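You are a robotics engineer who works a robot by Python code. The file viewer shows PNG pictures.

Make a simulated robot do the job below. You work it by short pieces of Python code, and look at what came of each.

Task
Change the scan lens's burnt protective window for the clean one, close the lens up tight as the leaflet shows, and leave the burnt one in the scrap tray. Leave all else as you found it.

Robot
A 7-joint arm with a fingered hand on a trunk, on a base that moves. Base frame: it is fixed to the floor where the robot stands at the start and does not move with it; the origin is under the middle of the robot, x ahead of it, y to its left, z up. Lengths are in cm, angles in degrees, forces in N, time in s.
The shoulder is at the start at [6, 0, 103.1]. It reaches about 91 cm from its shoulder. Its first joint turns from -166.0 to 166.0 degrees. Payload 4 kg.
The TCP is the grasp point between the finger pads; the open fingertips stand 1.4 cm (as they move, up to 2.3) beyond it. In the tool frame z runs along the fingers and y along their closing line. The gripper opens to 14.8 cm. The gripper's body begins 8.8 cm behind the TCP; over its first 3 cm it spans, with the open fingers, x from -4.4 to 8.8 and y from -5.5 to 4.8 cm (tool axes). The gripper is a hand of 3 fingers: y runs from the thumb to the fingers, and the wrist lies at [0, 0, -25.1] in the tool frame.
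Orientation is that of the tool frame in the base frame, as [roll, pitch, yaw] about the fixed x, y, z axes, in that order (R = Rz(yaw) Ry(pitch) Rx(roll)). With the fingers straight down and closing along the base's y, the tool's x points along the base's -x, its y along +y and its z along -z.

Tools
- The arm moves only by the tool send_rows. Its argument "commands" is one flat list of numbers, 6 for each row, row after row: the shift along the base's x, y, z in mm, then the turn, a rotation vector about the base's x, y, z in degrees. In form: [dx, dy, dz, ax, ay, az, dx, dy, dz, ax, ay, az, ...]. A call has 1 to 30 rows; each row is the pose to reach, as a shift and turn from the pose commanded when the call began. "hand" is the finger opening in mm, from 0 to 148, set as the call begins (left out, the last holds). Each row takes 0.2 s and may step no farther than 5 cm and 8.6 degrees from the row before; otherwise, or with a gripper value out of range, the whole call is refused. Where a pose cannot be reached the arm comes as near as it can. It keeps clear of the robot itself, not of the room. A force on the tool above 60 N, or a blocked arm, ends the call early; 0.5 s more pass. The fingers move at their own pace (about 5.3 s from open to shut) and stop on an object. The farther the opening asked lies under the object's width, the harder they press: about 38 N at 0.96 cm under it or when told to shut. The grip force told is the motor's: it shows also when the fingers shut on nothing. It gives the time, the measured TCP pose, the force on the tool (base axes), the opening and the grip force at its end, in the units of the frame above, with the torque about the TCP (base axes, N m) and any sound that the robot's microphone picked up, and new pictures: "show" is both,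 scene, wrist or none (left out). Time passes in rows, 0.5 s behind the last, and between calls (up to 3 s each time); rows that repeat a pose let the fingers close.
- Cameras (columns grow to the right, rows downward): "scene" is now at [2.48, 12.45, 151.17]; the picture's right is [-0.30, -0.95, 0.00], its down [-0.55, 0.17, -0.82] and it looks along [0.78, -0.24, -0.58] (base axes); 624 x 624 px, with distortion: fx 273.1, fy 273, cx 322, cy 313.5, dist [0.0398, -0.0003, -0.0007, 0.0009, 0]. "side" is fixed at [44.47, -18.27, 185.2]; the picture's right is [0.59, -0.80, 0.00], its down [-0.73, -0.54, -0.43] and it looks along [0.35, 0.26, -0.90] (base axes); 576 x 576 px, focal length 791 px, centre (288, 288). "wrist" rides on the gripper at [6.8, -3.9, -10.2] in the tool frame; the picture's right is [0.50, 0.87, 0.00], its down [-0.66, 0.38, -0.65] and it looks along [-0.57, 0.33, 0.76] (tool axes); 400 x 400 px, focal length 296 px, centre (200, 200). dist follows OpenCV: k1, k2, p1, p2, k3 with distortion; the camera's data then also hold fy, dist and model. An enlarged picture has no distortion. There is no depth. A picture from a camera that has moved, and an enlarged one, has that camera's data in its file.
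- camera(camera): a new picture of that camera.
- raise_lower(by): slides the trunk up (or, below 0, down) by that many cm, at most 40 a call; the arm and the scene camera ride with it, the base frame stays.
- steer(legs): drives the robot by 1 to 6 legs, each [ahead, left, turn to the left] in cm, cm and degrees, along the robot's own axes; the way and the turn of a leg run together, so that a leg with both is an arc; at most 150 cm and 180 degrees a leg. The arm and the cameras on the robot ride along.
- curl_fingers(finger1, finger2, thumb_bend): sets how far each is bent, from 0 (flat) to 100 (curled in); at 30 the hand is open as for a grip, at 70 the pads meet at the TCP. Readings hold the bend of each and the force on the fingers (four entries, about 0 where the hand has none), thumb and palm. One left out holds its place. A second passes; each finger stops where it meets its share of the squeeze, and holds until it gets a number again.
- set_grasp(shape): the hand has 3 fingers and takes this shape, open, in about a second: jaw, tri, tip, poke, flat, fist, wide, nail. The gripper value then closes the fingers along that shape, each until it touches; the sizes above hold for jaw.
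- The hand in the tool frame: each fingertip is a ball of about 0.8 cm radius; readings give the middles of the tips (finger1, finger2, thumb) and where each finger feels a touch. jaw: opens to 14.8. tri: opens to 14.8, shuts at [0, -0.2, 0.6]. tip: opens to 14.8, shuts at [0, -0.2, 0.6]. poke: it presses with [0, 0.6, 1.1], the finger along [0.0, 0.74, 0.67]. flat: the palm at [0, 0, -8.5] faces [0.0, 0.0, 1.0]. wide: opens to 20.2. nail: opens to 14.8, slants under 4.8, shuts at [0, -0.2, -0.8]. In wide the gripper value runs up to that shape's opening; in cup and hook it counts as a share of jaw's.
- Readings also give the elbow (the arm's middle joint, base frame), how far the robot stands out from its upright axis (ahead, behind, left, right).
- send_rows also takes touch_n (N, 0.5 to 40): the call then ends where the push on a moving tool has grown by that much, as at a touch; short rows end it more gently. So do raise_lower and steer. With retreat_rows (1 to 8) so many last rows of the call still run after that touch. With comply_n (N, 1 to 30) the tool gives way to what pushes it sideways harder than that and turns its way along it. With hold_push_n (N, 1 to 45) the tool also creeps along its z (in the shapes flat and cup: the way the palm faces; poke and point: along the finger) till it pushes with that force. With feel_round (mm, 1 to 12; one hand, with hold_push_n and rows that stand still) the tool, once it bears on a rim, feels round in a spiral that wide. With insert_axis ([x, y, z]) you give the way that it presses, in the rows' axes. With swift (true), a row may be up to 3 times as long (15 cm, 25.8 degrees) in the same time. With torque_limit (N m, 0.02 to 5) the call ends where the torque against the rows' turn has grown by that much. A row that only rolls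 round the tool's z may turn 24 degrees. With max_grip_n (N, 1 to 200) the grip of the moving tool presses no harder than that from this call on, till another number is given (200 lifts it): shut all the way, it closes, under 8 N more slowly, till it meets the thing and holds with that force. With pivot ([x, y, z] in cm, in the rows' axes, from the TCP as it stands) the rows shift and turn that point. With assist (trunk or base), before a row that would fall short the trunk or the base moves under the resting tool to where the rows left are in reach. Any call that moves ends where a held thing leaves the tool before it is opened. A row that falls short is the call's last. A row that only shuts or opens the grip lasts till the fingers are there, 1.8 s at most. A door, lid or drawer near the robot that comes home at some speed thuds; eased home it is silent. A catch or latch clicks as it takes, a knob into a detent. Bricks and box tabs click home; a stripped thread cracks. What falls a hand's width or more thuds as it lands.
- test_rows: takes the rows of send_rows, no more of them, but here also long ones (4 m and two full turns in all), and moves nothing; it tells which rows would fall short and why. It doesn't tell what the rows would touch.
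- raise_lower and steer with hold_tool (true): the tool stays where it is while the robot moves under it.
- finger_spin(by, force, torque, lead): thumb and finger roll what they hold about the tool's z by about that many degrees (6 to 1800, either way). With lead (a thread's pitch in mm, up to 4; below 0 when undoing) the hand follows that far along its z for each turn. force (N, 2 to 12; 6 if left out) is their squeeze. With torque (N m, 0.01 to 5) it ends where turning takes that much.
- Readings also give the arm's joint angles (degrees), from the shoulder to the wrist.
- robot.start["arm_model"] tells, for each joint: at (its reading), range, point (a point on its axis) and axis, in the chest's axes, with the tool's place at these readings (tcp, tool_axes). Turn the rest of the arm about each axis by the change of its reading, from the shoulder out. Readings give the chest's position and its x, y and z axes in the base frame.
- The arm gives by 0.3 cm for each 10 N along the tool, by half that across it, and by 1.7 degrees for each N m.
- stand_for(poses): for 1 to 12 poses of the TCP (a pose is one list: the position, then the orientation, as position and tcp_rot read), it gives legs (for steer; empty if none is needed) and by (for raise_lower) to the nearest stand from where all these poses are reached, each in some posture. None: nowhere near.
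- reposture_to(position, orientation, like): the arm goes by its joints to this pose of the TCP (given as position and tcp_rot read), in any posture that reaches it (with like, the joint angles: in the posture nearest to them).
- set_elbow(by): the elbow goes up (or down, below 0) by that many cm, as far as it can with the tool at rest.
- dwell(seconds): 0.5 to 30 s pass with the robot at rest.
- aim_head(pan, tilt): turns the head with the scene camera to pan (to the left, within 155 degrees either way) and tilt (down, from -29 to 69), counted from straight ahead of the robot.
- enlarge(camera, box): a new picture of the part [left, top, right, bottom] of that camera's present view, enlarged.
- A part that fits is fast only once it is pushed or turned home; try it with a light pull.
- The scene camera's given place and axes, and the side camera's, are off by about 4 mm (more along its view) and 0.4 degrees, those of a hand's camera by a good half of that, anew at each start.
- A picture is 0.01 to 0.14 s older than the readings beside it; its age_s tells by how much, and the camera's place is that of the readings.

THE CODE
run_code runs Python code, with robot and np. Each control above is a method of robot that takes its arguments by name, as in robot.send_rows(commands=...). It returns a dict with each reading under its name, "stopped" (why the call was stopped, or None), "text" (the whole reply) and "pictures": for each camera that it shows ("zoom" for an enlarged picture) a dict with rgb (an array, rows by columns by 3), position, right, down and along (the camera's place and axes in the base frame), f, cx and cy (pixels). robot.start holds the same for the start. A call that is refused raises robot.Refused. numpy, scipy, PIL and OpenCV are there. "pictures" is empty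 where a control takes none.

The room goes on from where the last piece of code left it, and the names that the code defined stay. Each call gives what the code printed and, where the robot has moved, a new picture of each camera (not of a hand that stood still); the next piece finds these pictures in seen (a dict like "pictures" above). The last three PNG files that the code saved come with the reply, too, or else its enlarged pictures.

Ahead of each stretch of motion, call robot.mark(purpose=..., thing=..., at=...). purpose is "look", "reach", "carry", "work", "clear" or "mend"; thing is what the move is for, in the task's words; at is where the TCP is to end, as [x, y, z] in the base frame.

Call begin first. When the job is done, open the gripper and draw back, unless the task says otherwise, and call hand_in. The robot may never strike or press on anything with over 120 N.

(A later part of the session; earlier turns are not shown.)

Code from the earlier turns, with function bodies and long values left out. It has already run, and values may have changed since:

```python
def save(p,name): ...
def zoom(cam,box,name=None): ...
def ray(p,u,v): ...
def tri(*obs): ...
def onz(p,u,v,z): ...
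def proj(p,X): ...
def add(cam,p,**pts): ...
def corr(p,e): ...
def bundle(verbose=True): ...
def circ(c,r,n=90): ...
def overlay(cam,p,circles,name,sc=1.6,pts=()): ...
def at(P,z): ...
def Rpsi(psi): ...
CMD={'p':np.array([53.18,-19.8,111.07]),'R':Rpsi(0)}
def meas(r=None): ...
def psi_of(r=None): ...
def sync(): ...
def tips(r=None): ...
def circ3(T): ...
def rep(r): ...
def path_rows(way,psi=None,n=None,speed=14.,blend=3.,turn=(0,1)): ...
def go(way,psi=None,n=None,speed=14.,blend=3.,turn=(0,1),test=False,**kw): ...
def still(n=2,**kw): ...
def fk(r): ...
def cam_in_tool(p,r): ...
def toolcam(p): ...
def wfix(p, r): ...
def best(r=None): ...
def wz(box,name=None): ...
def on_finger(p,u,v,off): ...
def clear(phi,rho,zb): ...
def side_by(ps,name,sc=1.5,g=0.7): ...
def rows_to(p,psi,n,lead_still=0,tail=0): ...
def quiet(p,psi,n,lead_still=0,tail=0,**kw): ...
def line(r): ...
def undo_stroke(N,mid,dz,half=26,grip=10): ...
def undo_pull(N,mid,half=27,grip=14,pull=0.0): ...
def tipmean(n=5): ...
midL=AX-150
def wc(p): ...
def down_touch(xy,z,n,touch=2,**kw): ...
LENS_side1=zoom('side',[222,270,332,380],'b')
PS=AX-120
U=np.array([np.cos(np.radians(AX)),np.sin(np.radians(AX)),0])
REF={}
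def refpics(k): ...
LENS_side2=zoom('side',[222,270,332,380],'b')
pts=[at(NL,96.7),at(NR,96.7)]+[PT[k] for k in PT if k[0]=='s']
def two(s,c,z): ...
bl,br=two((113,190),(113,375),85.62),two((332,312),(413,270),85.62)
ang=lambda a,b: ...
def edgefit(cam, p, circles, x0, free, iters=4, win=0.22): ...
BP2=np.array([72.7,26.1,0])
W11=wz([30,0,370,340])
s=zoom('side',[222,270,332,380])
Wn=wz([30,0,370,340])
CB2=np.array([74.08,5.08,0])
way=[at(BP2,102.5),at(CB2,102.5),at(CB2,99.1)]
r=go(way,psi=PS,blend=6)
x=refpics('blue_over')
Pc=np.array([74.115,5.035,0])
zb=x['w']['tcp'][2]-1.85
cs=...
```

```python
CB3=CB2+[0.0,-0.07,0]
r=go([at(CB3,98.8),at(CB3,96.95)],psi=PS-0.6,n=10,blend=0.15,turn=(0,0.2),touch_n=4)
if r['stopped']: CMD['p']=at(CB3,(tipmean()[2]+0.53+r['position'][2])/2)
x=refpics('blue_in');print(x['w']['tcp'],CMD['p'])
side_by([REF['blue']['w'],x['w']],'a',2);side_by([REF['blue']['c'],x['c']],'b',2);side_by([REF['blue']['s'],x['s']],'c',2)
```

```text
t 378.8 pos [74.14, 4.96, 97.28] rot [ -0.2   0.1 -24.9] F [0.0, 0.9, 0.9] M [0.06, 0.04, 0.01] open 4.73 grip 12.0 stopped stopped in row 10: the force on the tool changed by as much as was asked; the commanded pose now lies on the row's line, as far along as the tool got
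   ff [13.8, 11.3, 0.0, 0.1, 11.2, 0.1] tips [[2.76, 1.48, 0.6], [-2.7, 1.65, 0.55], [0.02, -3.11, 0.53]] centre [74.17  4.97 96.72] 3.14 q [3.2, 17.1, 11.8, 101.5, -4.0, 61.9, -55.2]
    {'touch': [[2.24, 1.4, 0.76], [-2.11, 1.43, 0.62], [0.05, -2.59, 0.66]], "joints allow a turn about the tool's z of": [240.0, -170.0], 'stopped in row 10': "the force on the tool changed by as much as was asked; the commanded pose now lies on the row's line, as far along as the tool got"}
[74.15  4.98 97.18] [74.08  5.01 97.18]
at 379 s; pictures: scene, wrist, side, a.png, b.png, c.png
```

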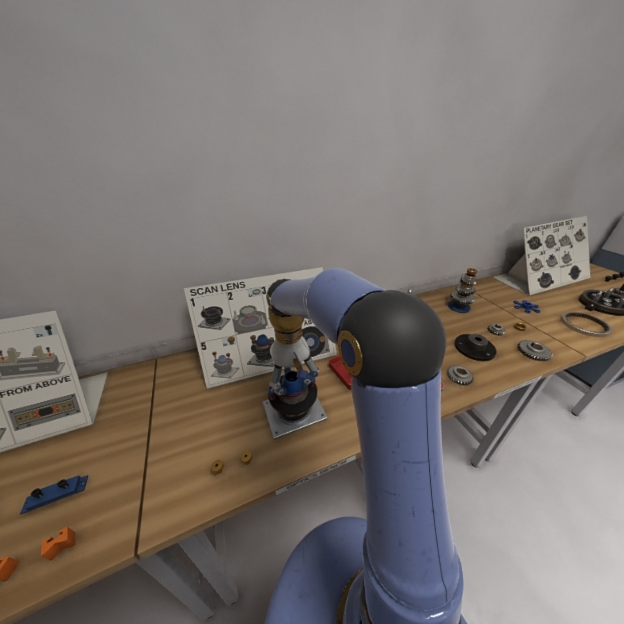

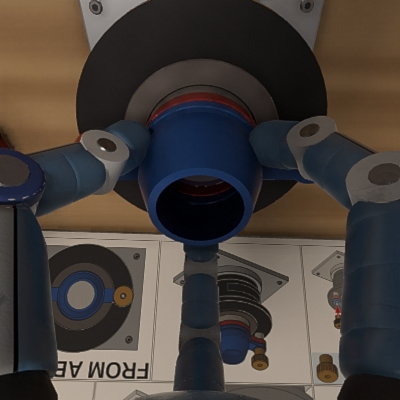

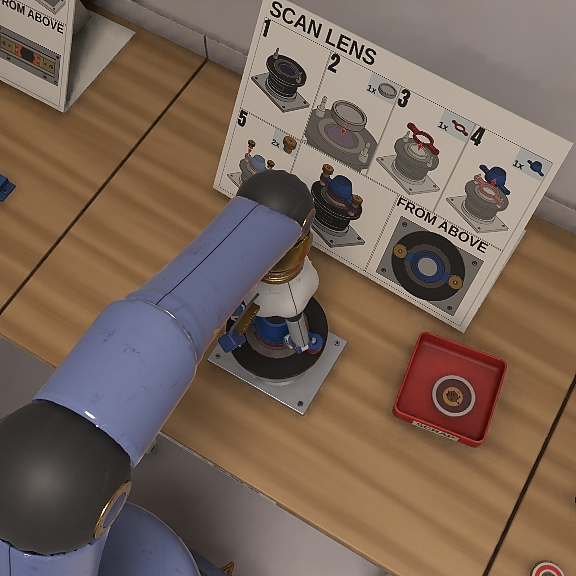

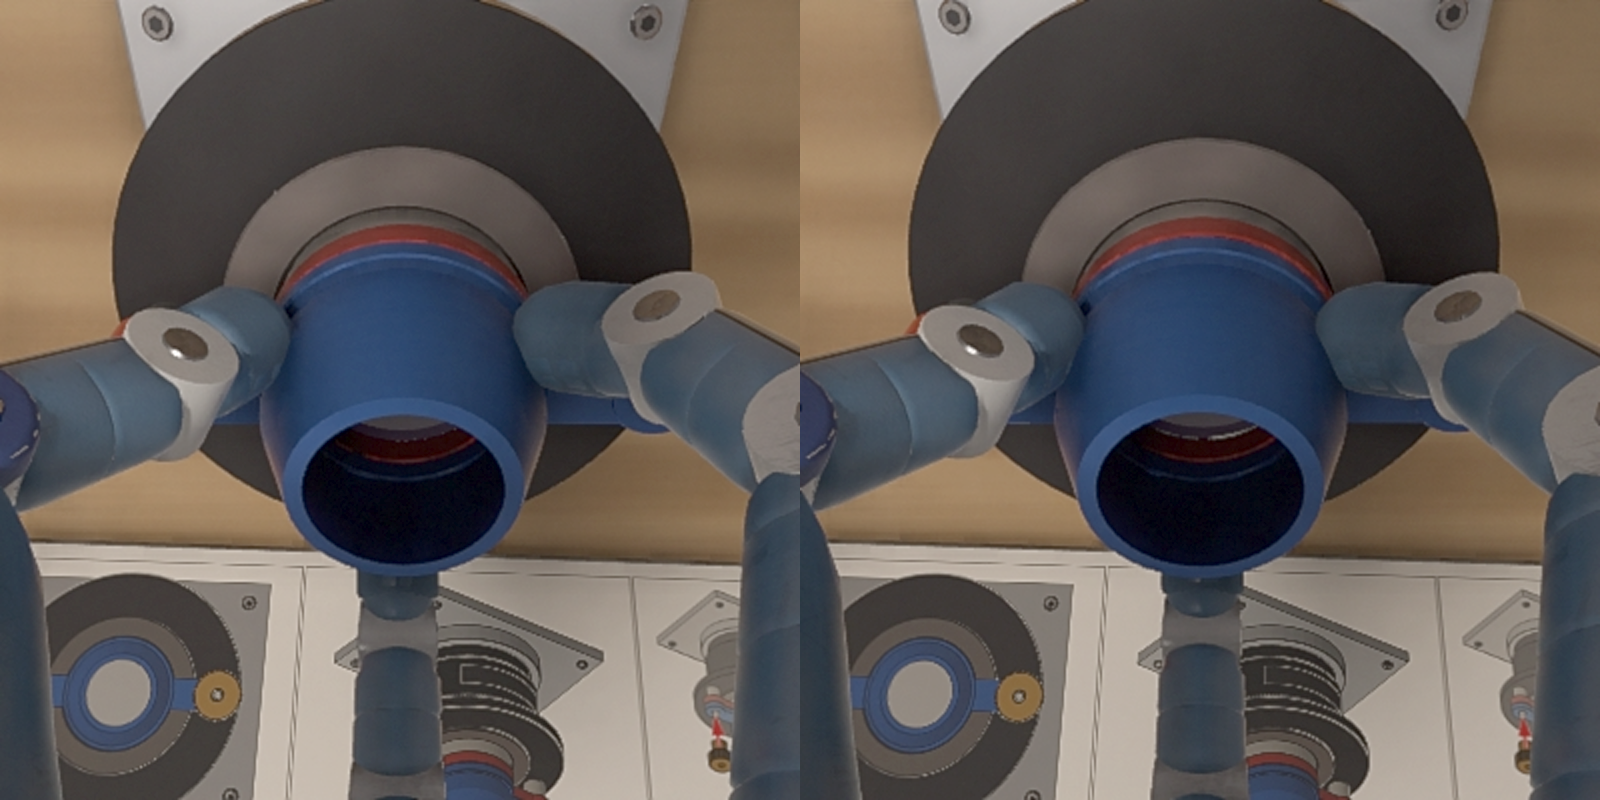

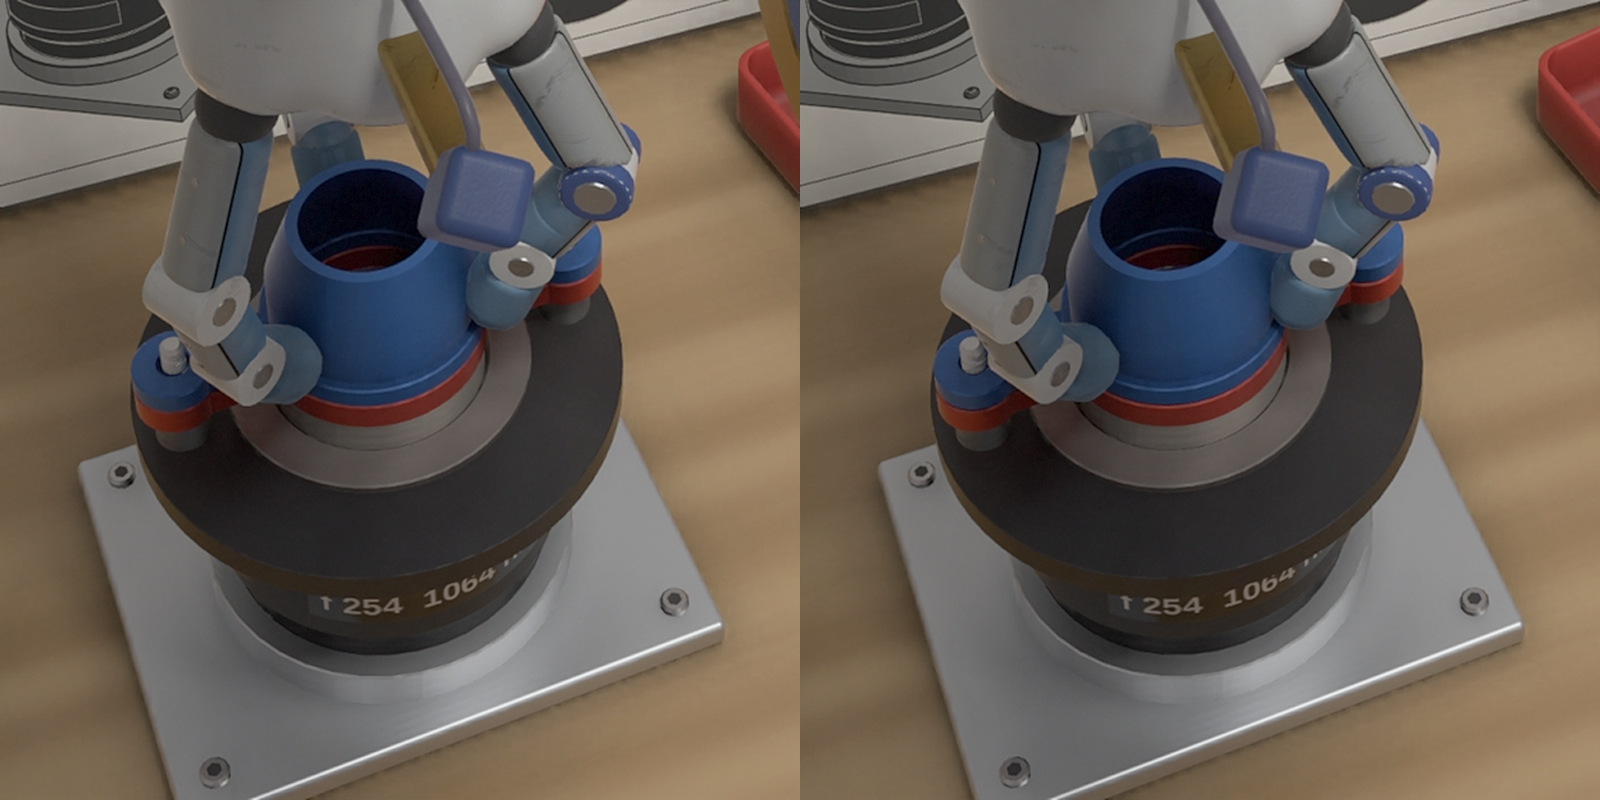

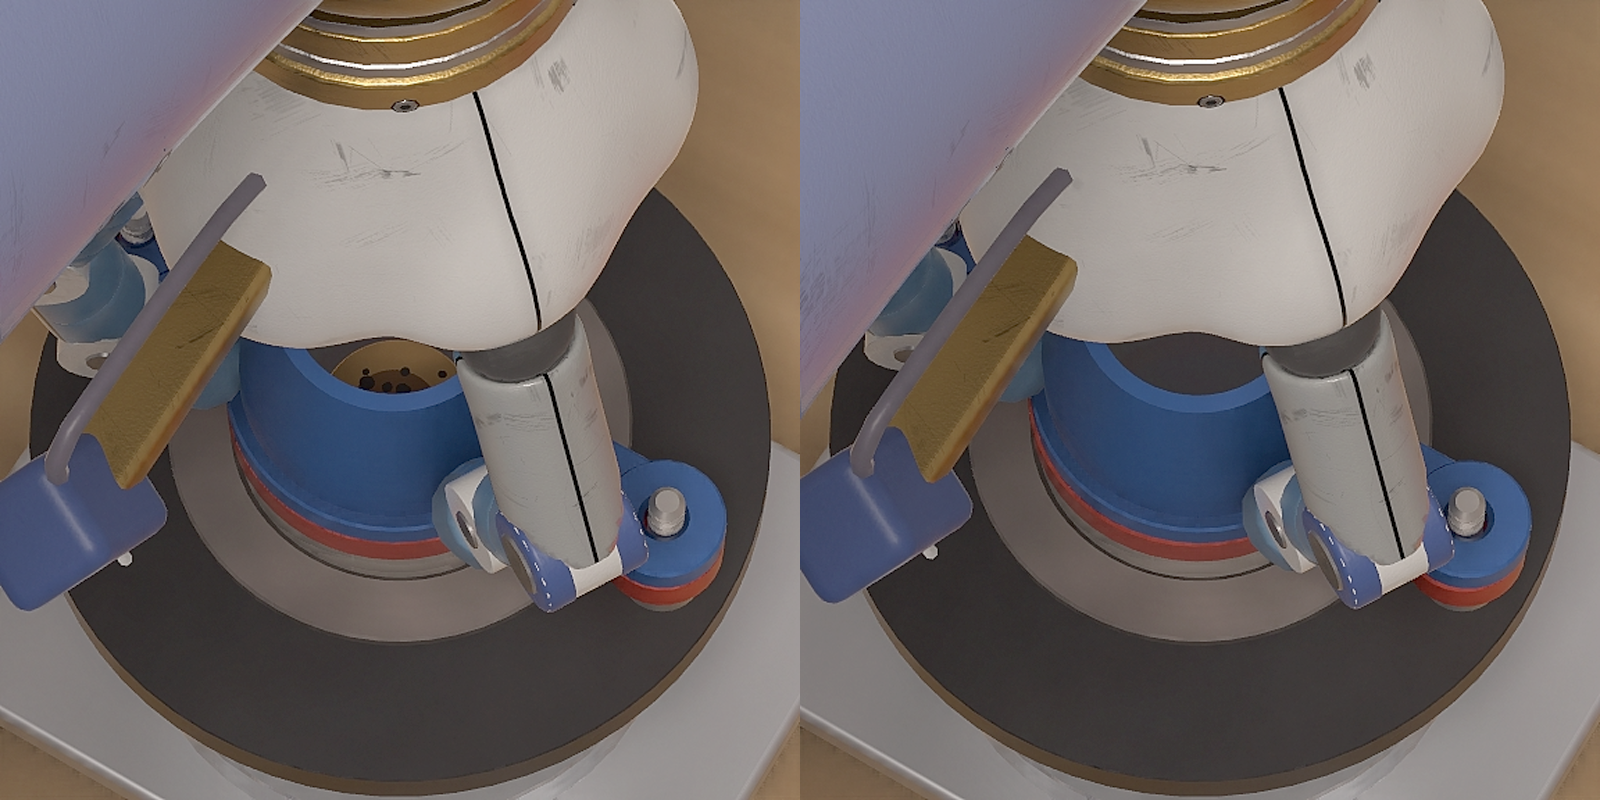

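```python
robot.mark(purpose='clear',thing='blue nozzle',at=list(at(CB3,101.5)))
r=quiet(at(CB3,101.5),PS-0.6,4,1,hand=62);print(line(r))
NLP=np.array([64.08,24.96,0]);NRP=np.array([64.19,18.61,0])
robot.mark(purpose='reach',thing='left knurled nut',at=list(at(NLP,87.55)))
way=[[73,8,103],at(NLP,101),at(NLP,89.4)]
go(way,psi=midL+28,blend=6,hand=36)
W12=wz([120,80,280,240]);print(W12['tcp'],tipmean())
overlay('wrist',W12,[(at(NLP,87.44),1.25),(at(NLP,87.44),0.33),(at(W12['tcp'],87.44),1.25)],'a',2.5)
s=zoom('side',[222,270,332,380]);side_by([LENS_side1,s],'b',1.5)
```

```text
t 381.0 p [74.08, 4.92, 101.47] psi -24.9 F [-0.7, -0.6, 0.6] Mz 0.0 op 6.07 g 0.0 ff 0.0,0.0,0.0  
t 384.2 pos [64.19, 24.99, 89.31] rot [ -0.3   0.3 -26.5] F [-0.8, 0.4, 0.1] M [0.0, 0.03, -0.01] open 3.45 grip 0.0 stopped None
   ff [0.0, 0.0, 0.0, 0.1, 0.1, 0.1] tips [[2.34, 1.22, 0.62], [-2.25, 1.23, 0.64], [0.07, -2.59, 0.58]] centre [64.15 25.01 88.7 ] 2.6 q [-19.7, 21.6, 20.7, 111.7, -10.1, 48.8, -17.8]
    {"joints allow a turn about the tool's z of": [250.0, -200.0]}
[64.22 24.96 89.31] [64.06 24.93 88.73]
at 384 s; pictures: scene, wrist, side, a.png, b.png
```

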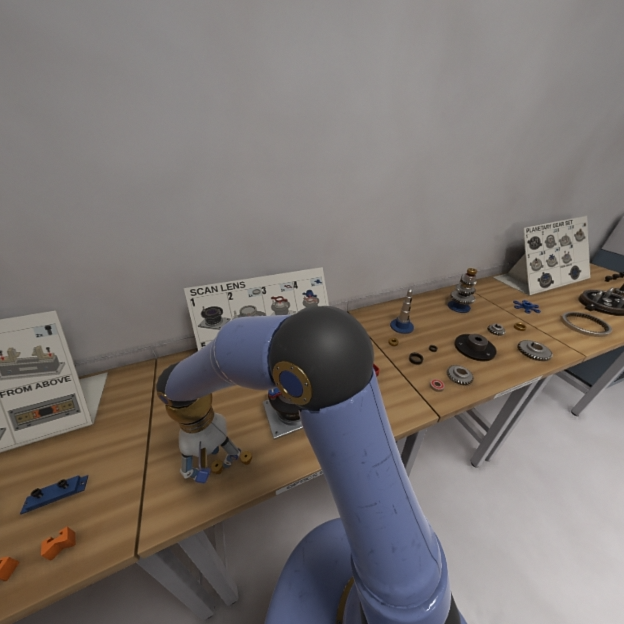

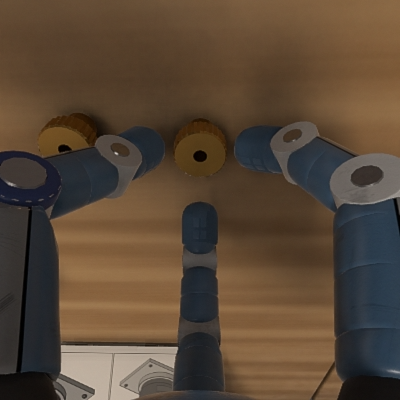

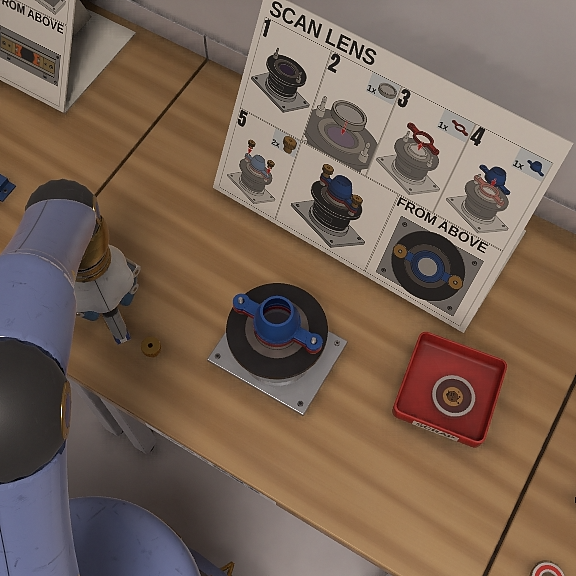

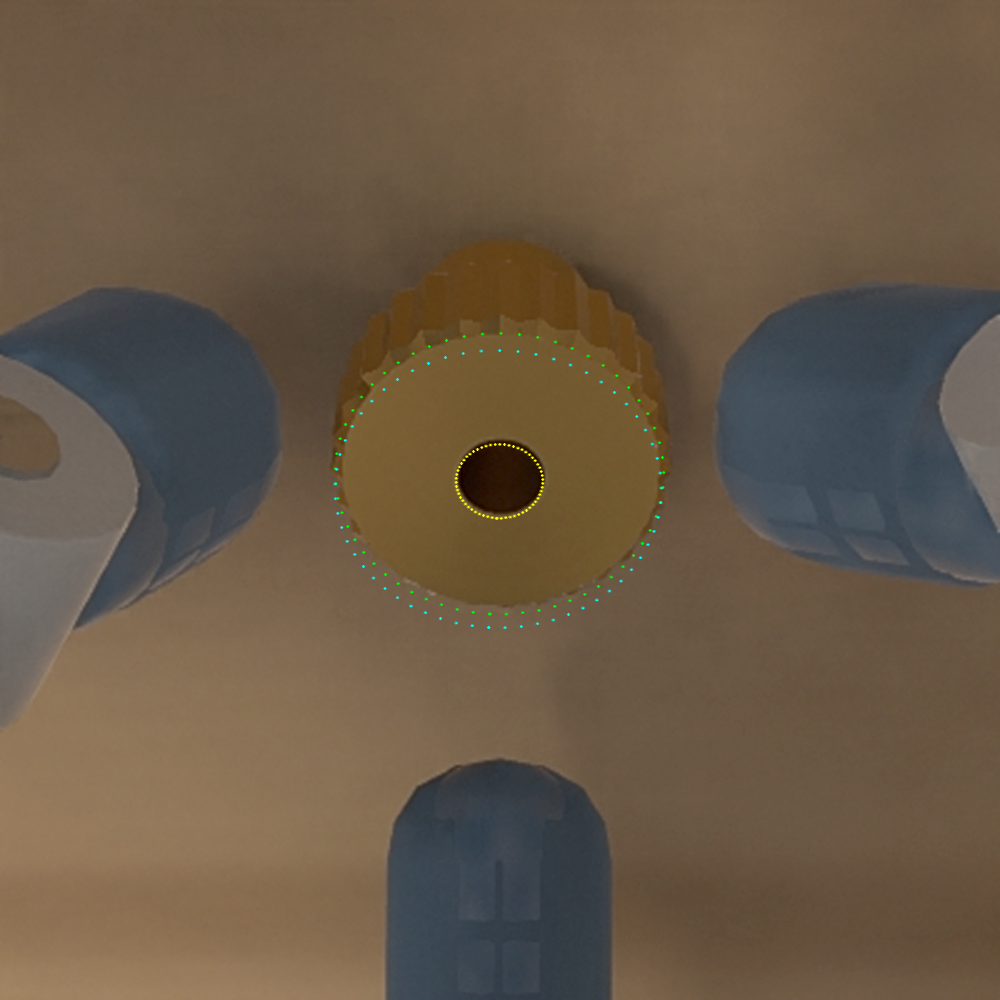

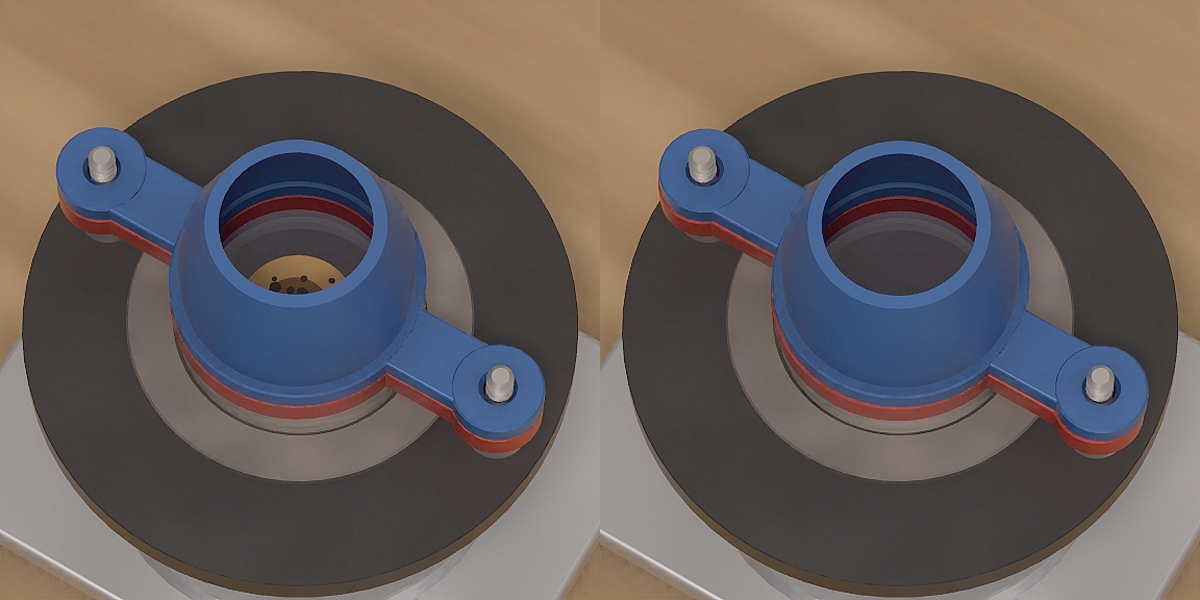

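```python
NLP2=NLP+[-0.04,0,0]
go([at(NLP2,87.55)],n=3,hand=32)
r=robot.send_rows(commands=[0]*12,hand=14,max_grip_n=12);rep(r)
Wn=wz([140,100,260,220]);c=zoom('scene',[190,440,240,490]);side_by([Wn,c],'a',1.5)
```

```text
t 385.2 pos [64.0, 24.88, 87.57] rot [ -0.4   0.2 -26.3] F [-0.6, -0.1, -0.1] M [-0.01, -0.01, 0.0] open 3.11 grip 0.1 stopped None
   ff [0.0, 0.0, 0.0, 0.0, 0.1, 0.0] tips [[2.13, 1.2, 0.64], [-2.07, 1.19, 0.65], [0.02, -2.45, 0.61]] centre [63.96 24.87 86.94] 2.43 q [-20.3, 23.4, 20.1, 112.9, -11.1, 46.0, -16.9]
    {"joints allow a turn about the tool's z of": [250.0, -200.0]}
t 386.4 pos [64.02, 24.89, 87.57] rot [ -0.4   0.2 -26.6] F [-0.3, -1.0, -0.6] M [-0.01, 0.01, 0.06] open 2.18 grip 8.5 stopped None
   ff [7.9, 7.2, 0.1, 0.0, 7.5, 0.0] tips [[1.59, 0.93, 0.6], [-1.62, 0.89, 0.55], [0.0, -1.86, 0.62]] centre [64.02 24.88 86.98] 1.85 q [-20.3, 23.3, 20.1, 112.9, -11.1, 46.0, -16.9]
    {'mean force': [-0.06, -0.15, -0.07], 'touch': [[1.09, 0.48, 0.61], [-1.1, 0.65, 0.47], [-0.02, -1.25, 0.6]], "joints allow a turn about the tool's z of": [250.0, -200.0]}
at 386 s; pictures: scene, wrist, side, a.png
```

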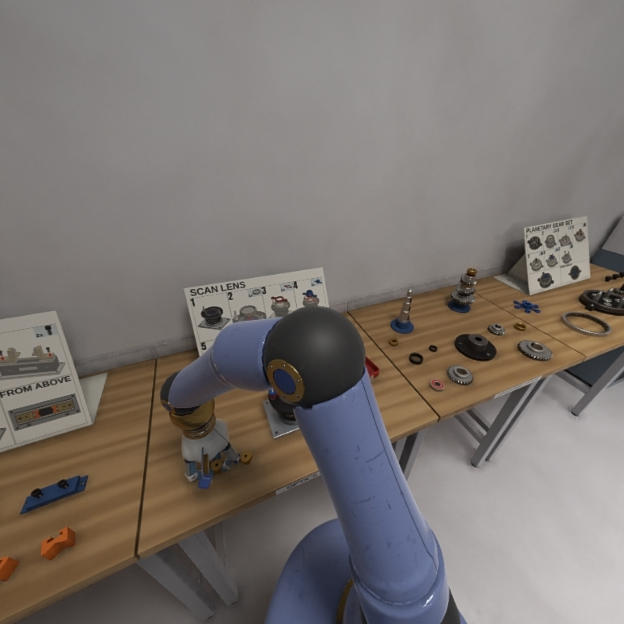

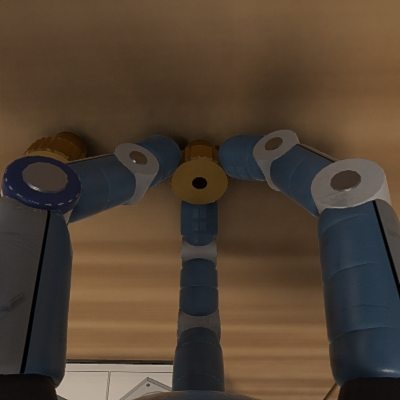

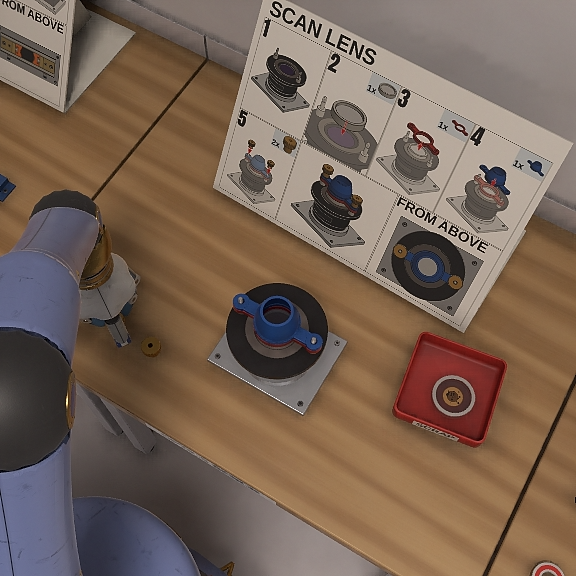

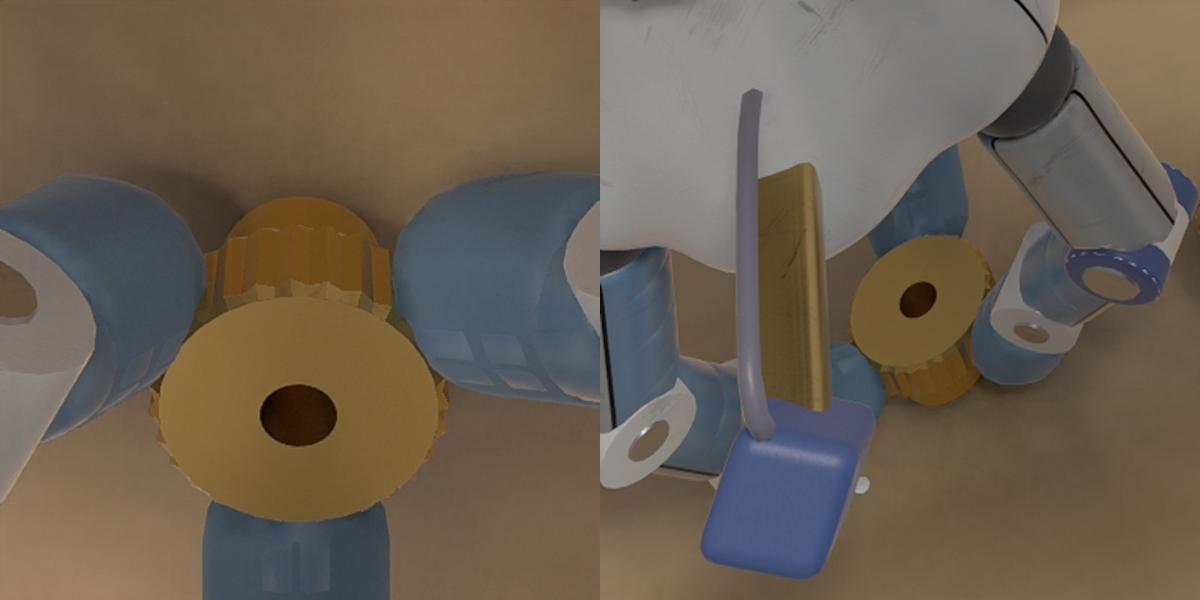

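```python
SL=np.array([73.61,10.2,96.7]);SR=np.array([74.62,-0.13,96.7])
NL2=np.array([73.55,10.19,0])
robot.mark(purpose='carry',thing='left knurled nut, onto its stud',at=list(at(NL2,98.95)))
way=[at(NLP2,98),[67,20.5,103],at(NL2,103),at(NL2,99.65)]
r=go(way,blend=4)
def nutview(S,cbox,sbox):
    w=wz([140,90,260,210]);c=zoom('scene',cbox);s=zoom('side',sbox);zt=w['tcp'][2]-0.13;print(w['tcp'])
    cs=[(at(S,zt),1.25),(at(S,zt),0.33),(at(S,zt-2.4),0.8),(at(S,93.42),0.7),(at(S,96.0),0.3)]
    overlay('wrist',w,cs,'a',2.2);overlay('scene',c,cs,'b',1.4);overlay('side',s,cs,'c',1.5)
    return w,c,s
w,c,s=nutview(SL,[250,360,290,400],[212,262,272,322])
```

```text
t 389.7 pos [73.35, 10.05, 99.5] rot [ -0.2  -0.1 -26.4] F [1.0, 0.7, -0.6] M [0.0, 0.01, 0.01] open 2.12 grip 8.1 stopped None
   ff [7.5, 7.0, 0.0, 0.0, 7.8, 0.1] tips [[1.59, 0.93, 0.6], [-1.62, 0.89, 0.55], [0.0, -1.86, 0.62]] centre [73.35 10.04 98.91] 1.85 q [-1.8, 16.1, 14.2, 98.6, -4.4, 66.0, -46.3]
    {'touch': [[1.15, 0.6, 0.62], [-1.16, 0.69, 0.5], [0.09, -1.15, 0.58]], "joints allow a turn about the tool's z of": [230.0, -130.0]}
[73.4  10.11 99.46]
at 390 s; pictures: scene, wrist, side, a.png, b.png, c.png
```

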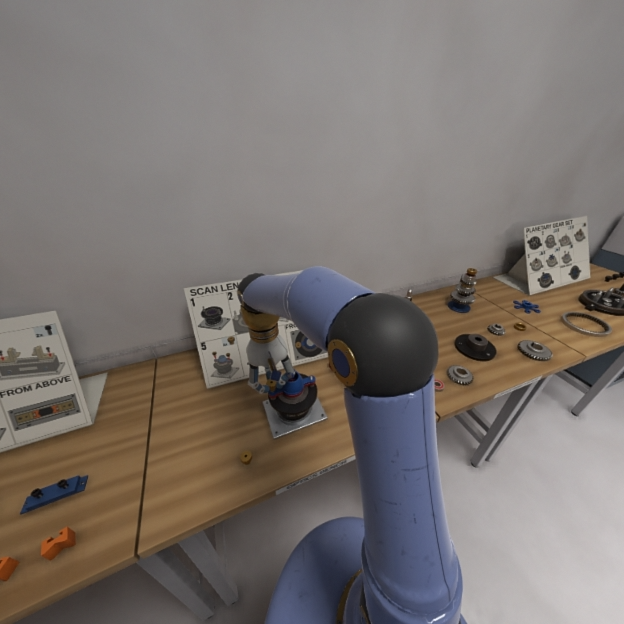

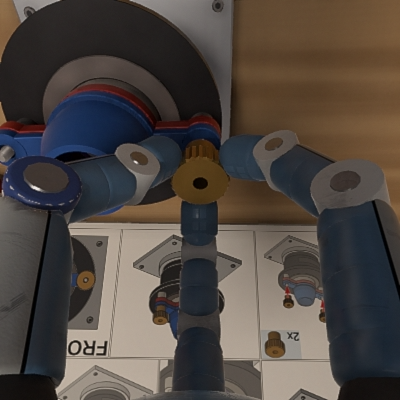

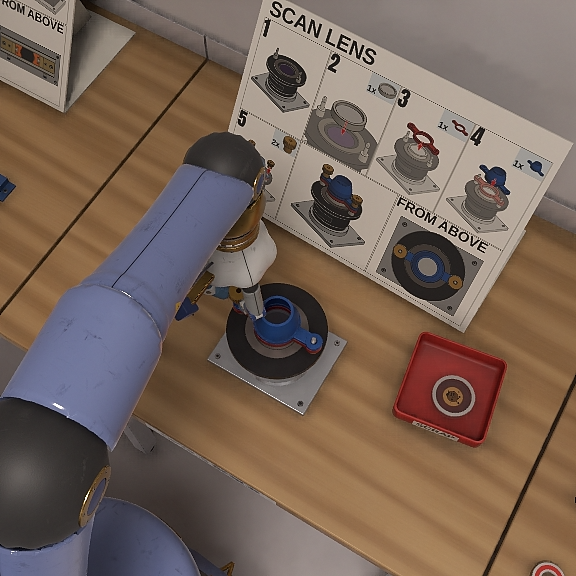

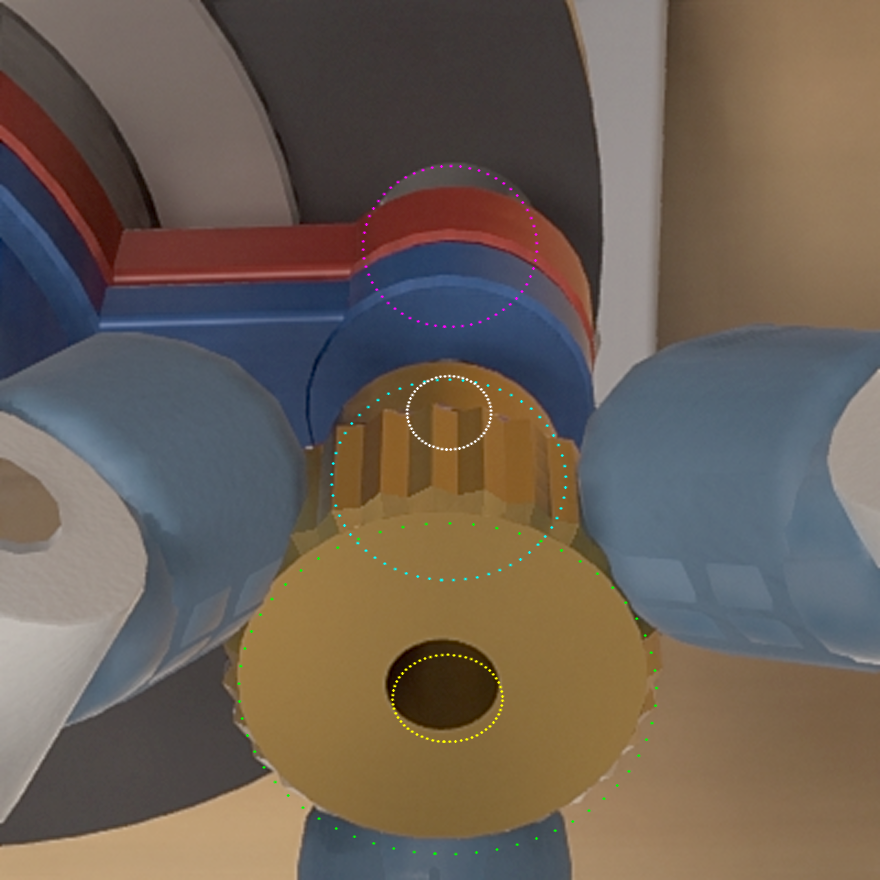

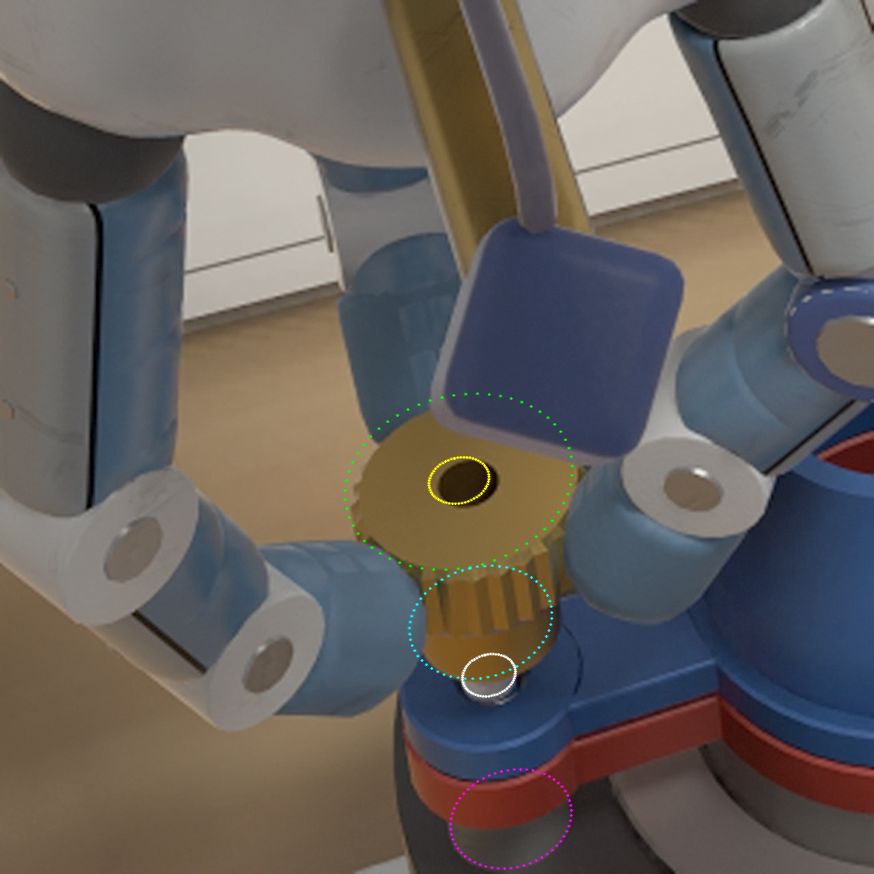

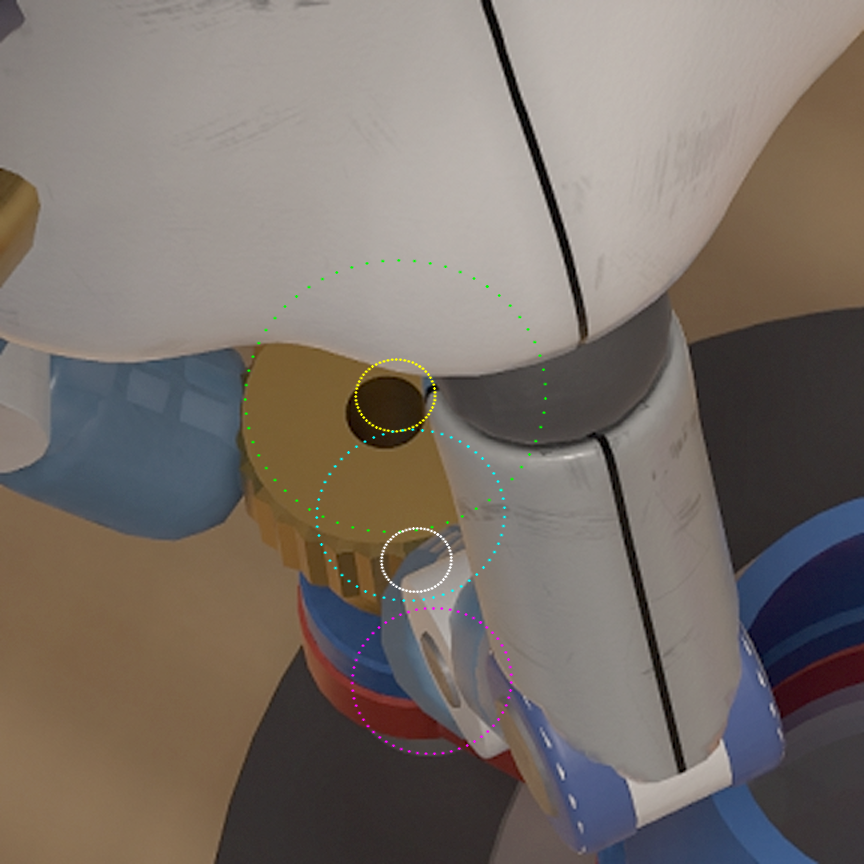

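```python
print(tri((corr(s,'side'),385.5/1.5,412/1.5),(corr(c,'scene'),467.5/1.4,483/1.4)),tipmean(),CMD['p'])
NL2=np.array([73.63,10.22,0])
r=go([at(NL2,99.5),at(NL2,98.8)],n=6,blend=0.05,touch_n=3)
if r['stopped']: CMD['p']=at(NL2,(tipmean()[2]+0.58+r['position'][2])/2)
w,c,s=nutview(SL,[250,360,290,400],[212,262,272,322])
```

```text
(array([73.39, 10.11, 99.5 ]), [0.0, 0.0]) [73.56 10.14 99.01] [73.55 10.19 99.65]
t 391.6 pos [73.58, 10.16, 98.8] rot [ -0.2  -0.1 -26.4] F [0.0, 0.7, -0.5] M [0.0, 0.03, -0.03] open 2.13 grip 8.7 stopped stopped in row 6: the force on the tool changed by as much as was asked; the commanded pose now lies on the row's line, as far along as the tool got
   ff [7.7, 6.8, 0.0, 0.0, 7.5, 0.1] tips [[1.59, 0.93, 0.6], [-1.62, 0.89, 0.55], [0.0, -1.86, 0.62]] centre [73.58 10.15 98.21] 1.85 q [-1.9, 16.8, 14.1, 99.0, -4.6, 64.9, -46.2]
    {'touch': [[1.13, 0.58, 0.58], [-1.04, 0.62, 0.55], [-0.02, -1.15, 0.59]], "joints allow a turn about the tool's z of": [230.0, -170.0], 'stopped in row 6': "the force on the tool changed by as much as was asked; the commanded pose now lies on the row's line, as far along as the tool got"}
[73.56 10.19 98.79]
at 392 s; pictures: scene, wrist, side, a.png, b.png, c.png
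```

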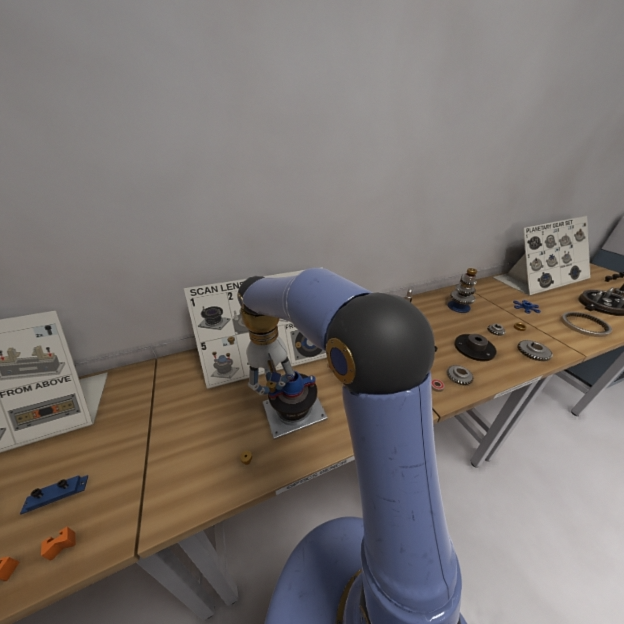

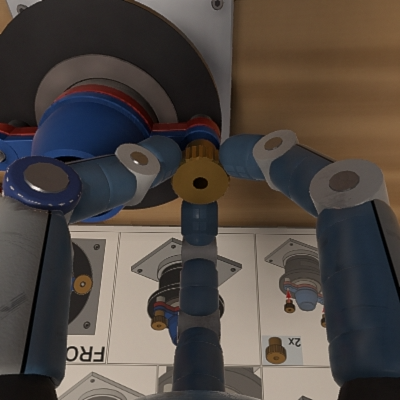

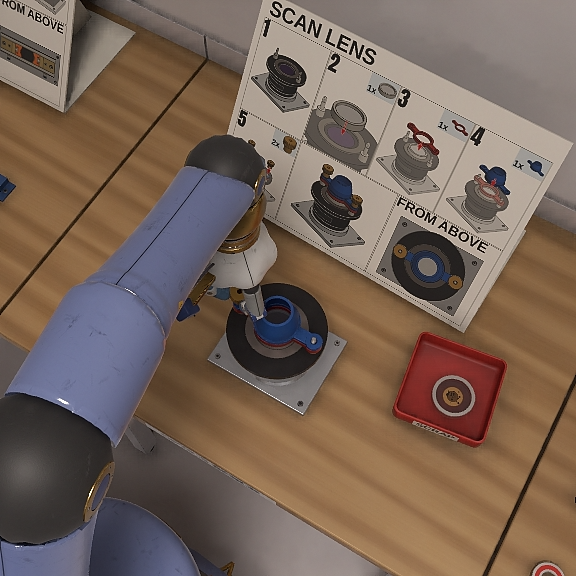

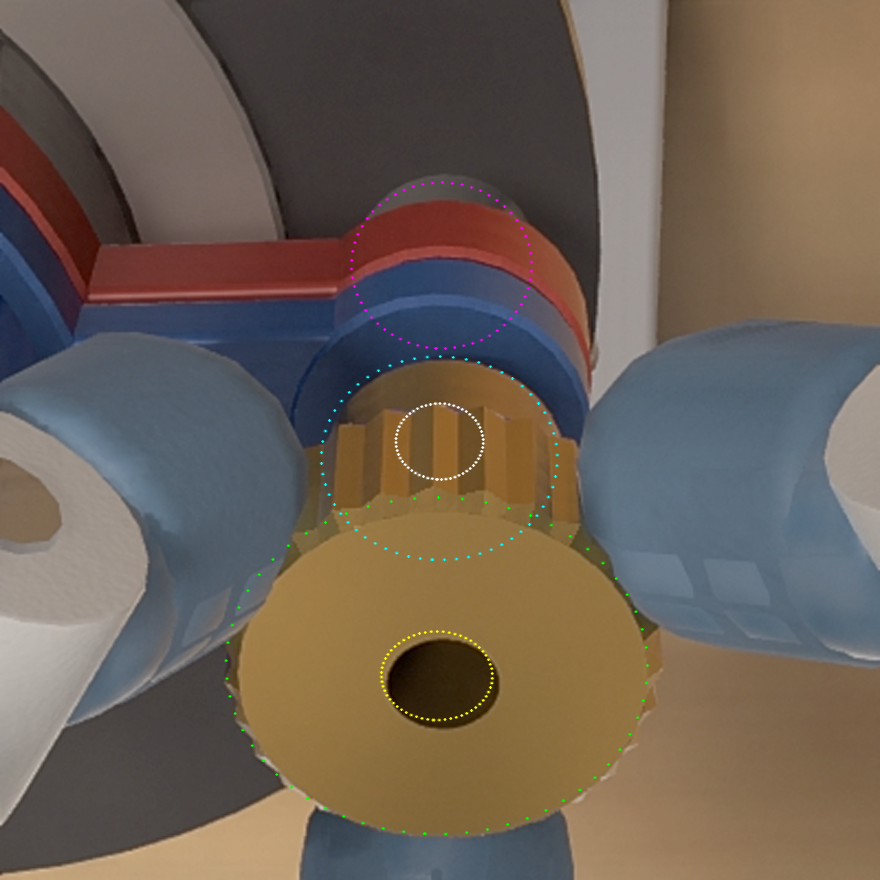

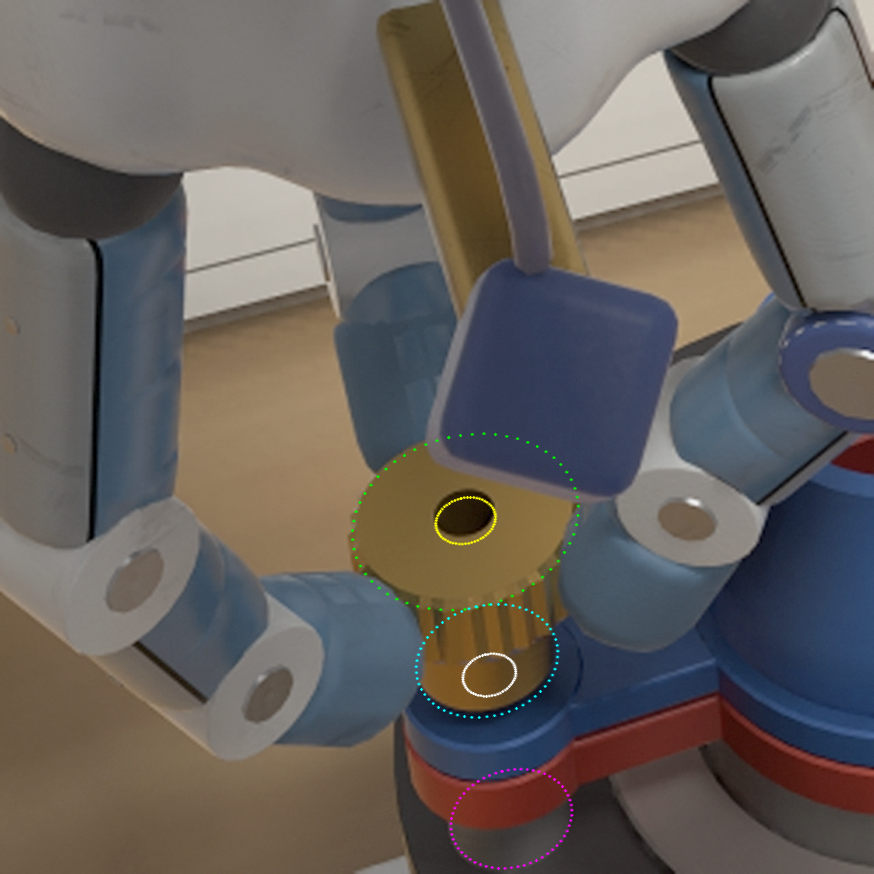

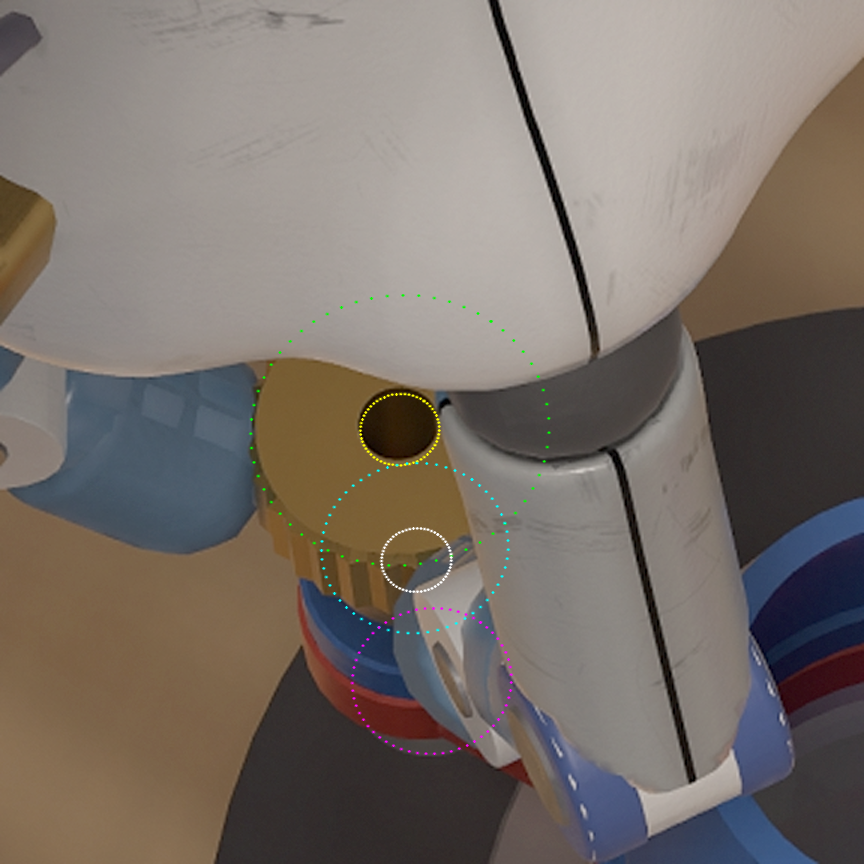

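```python
print(tri((corr(s,'side'),399/1.5,424/1.5),(corr(c,'scene'),464.5/1.4,514/1.4)),CMD['p'],tipmean())
c0,s0,w0=c,s,w
NL3=np.array([73.57,10.22,0])
robot.mark(purpose='work',thing='left knurled nut (screw on)',at=list(at(NL3,98.5)))
NZ={'z':98.92,'n':0}
def resync_turn(N,z,r):
    ps_=psi_of(r)[2]
    CMD['p']=at(N,z);CMD['R']=Rpsi(ps_)
def do_turn(N,mid,half=27,grip=14,push=0.0,lead=1,**kw):
    NZ['z']-=2*half/3600*0.97;NZ['n']+=1
    r=quiet(at(N,NZ['z']-push),mid-half,4,lead,hand=14,max_grip_n=grip,**kw);print(NZ['n'],round(NZ['z'],2),line(r));return r
def do_back(N,mid,half=27):
    r=quiet(at(N,NZ['z']),mid+half,4,1,hand=31)
    if r['stopped'] or np.linalg.norm(r['contact_force'])>2.5: print('  back',line(r))
    return r
r=do_turn(NL3,midL,28,push=0.2,lead=0,torque_limit=0.3)
if not r['stopped']:
    r=do_back(NL3,midL,28)
c=zoom('scene',[250,360,290,400]);w=wz([140,90,260,210]);side_by([c0,c],'a');side_by([w0,w],'b')
```

```text
(array([73.62, 10.2 , 98.76]), [0.0, 0.0]) [73.63 10.22 98.79] [73.64 10.17 98.19]
1 98.9 t 392.8 p [73.54, 10.16, 98.66] psi -82.5 F [1.0, 2.2, -0.1] Mz 0.02 op 2.21 g 13.6 ff 14.3,11.4,13.7
at 395 s; pictures: scene, wrist, side, a.png, b.png
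```

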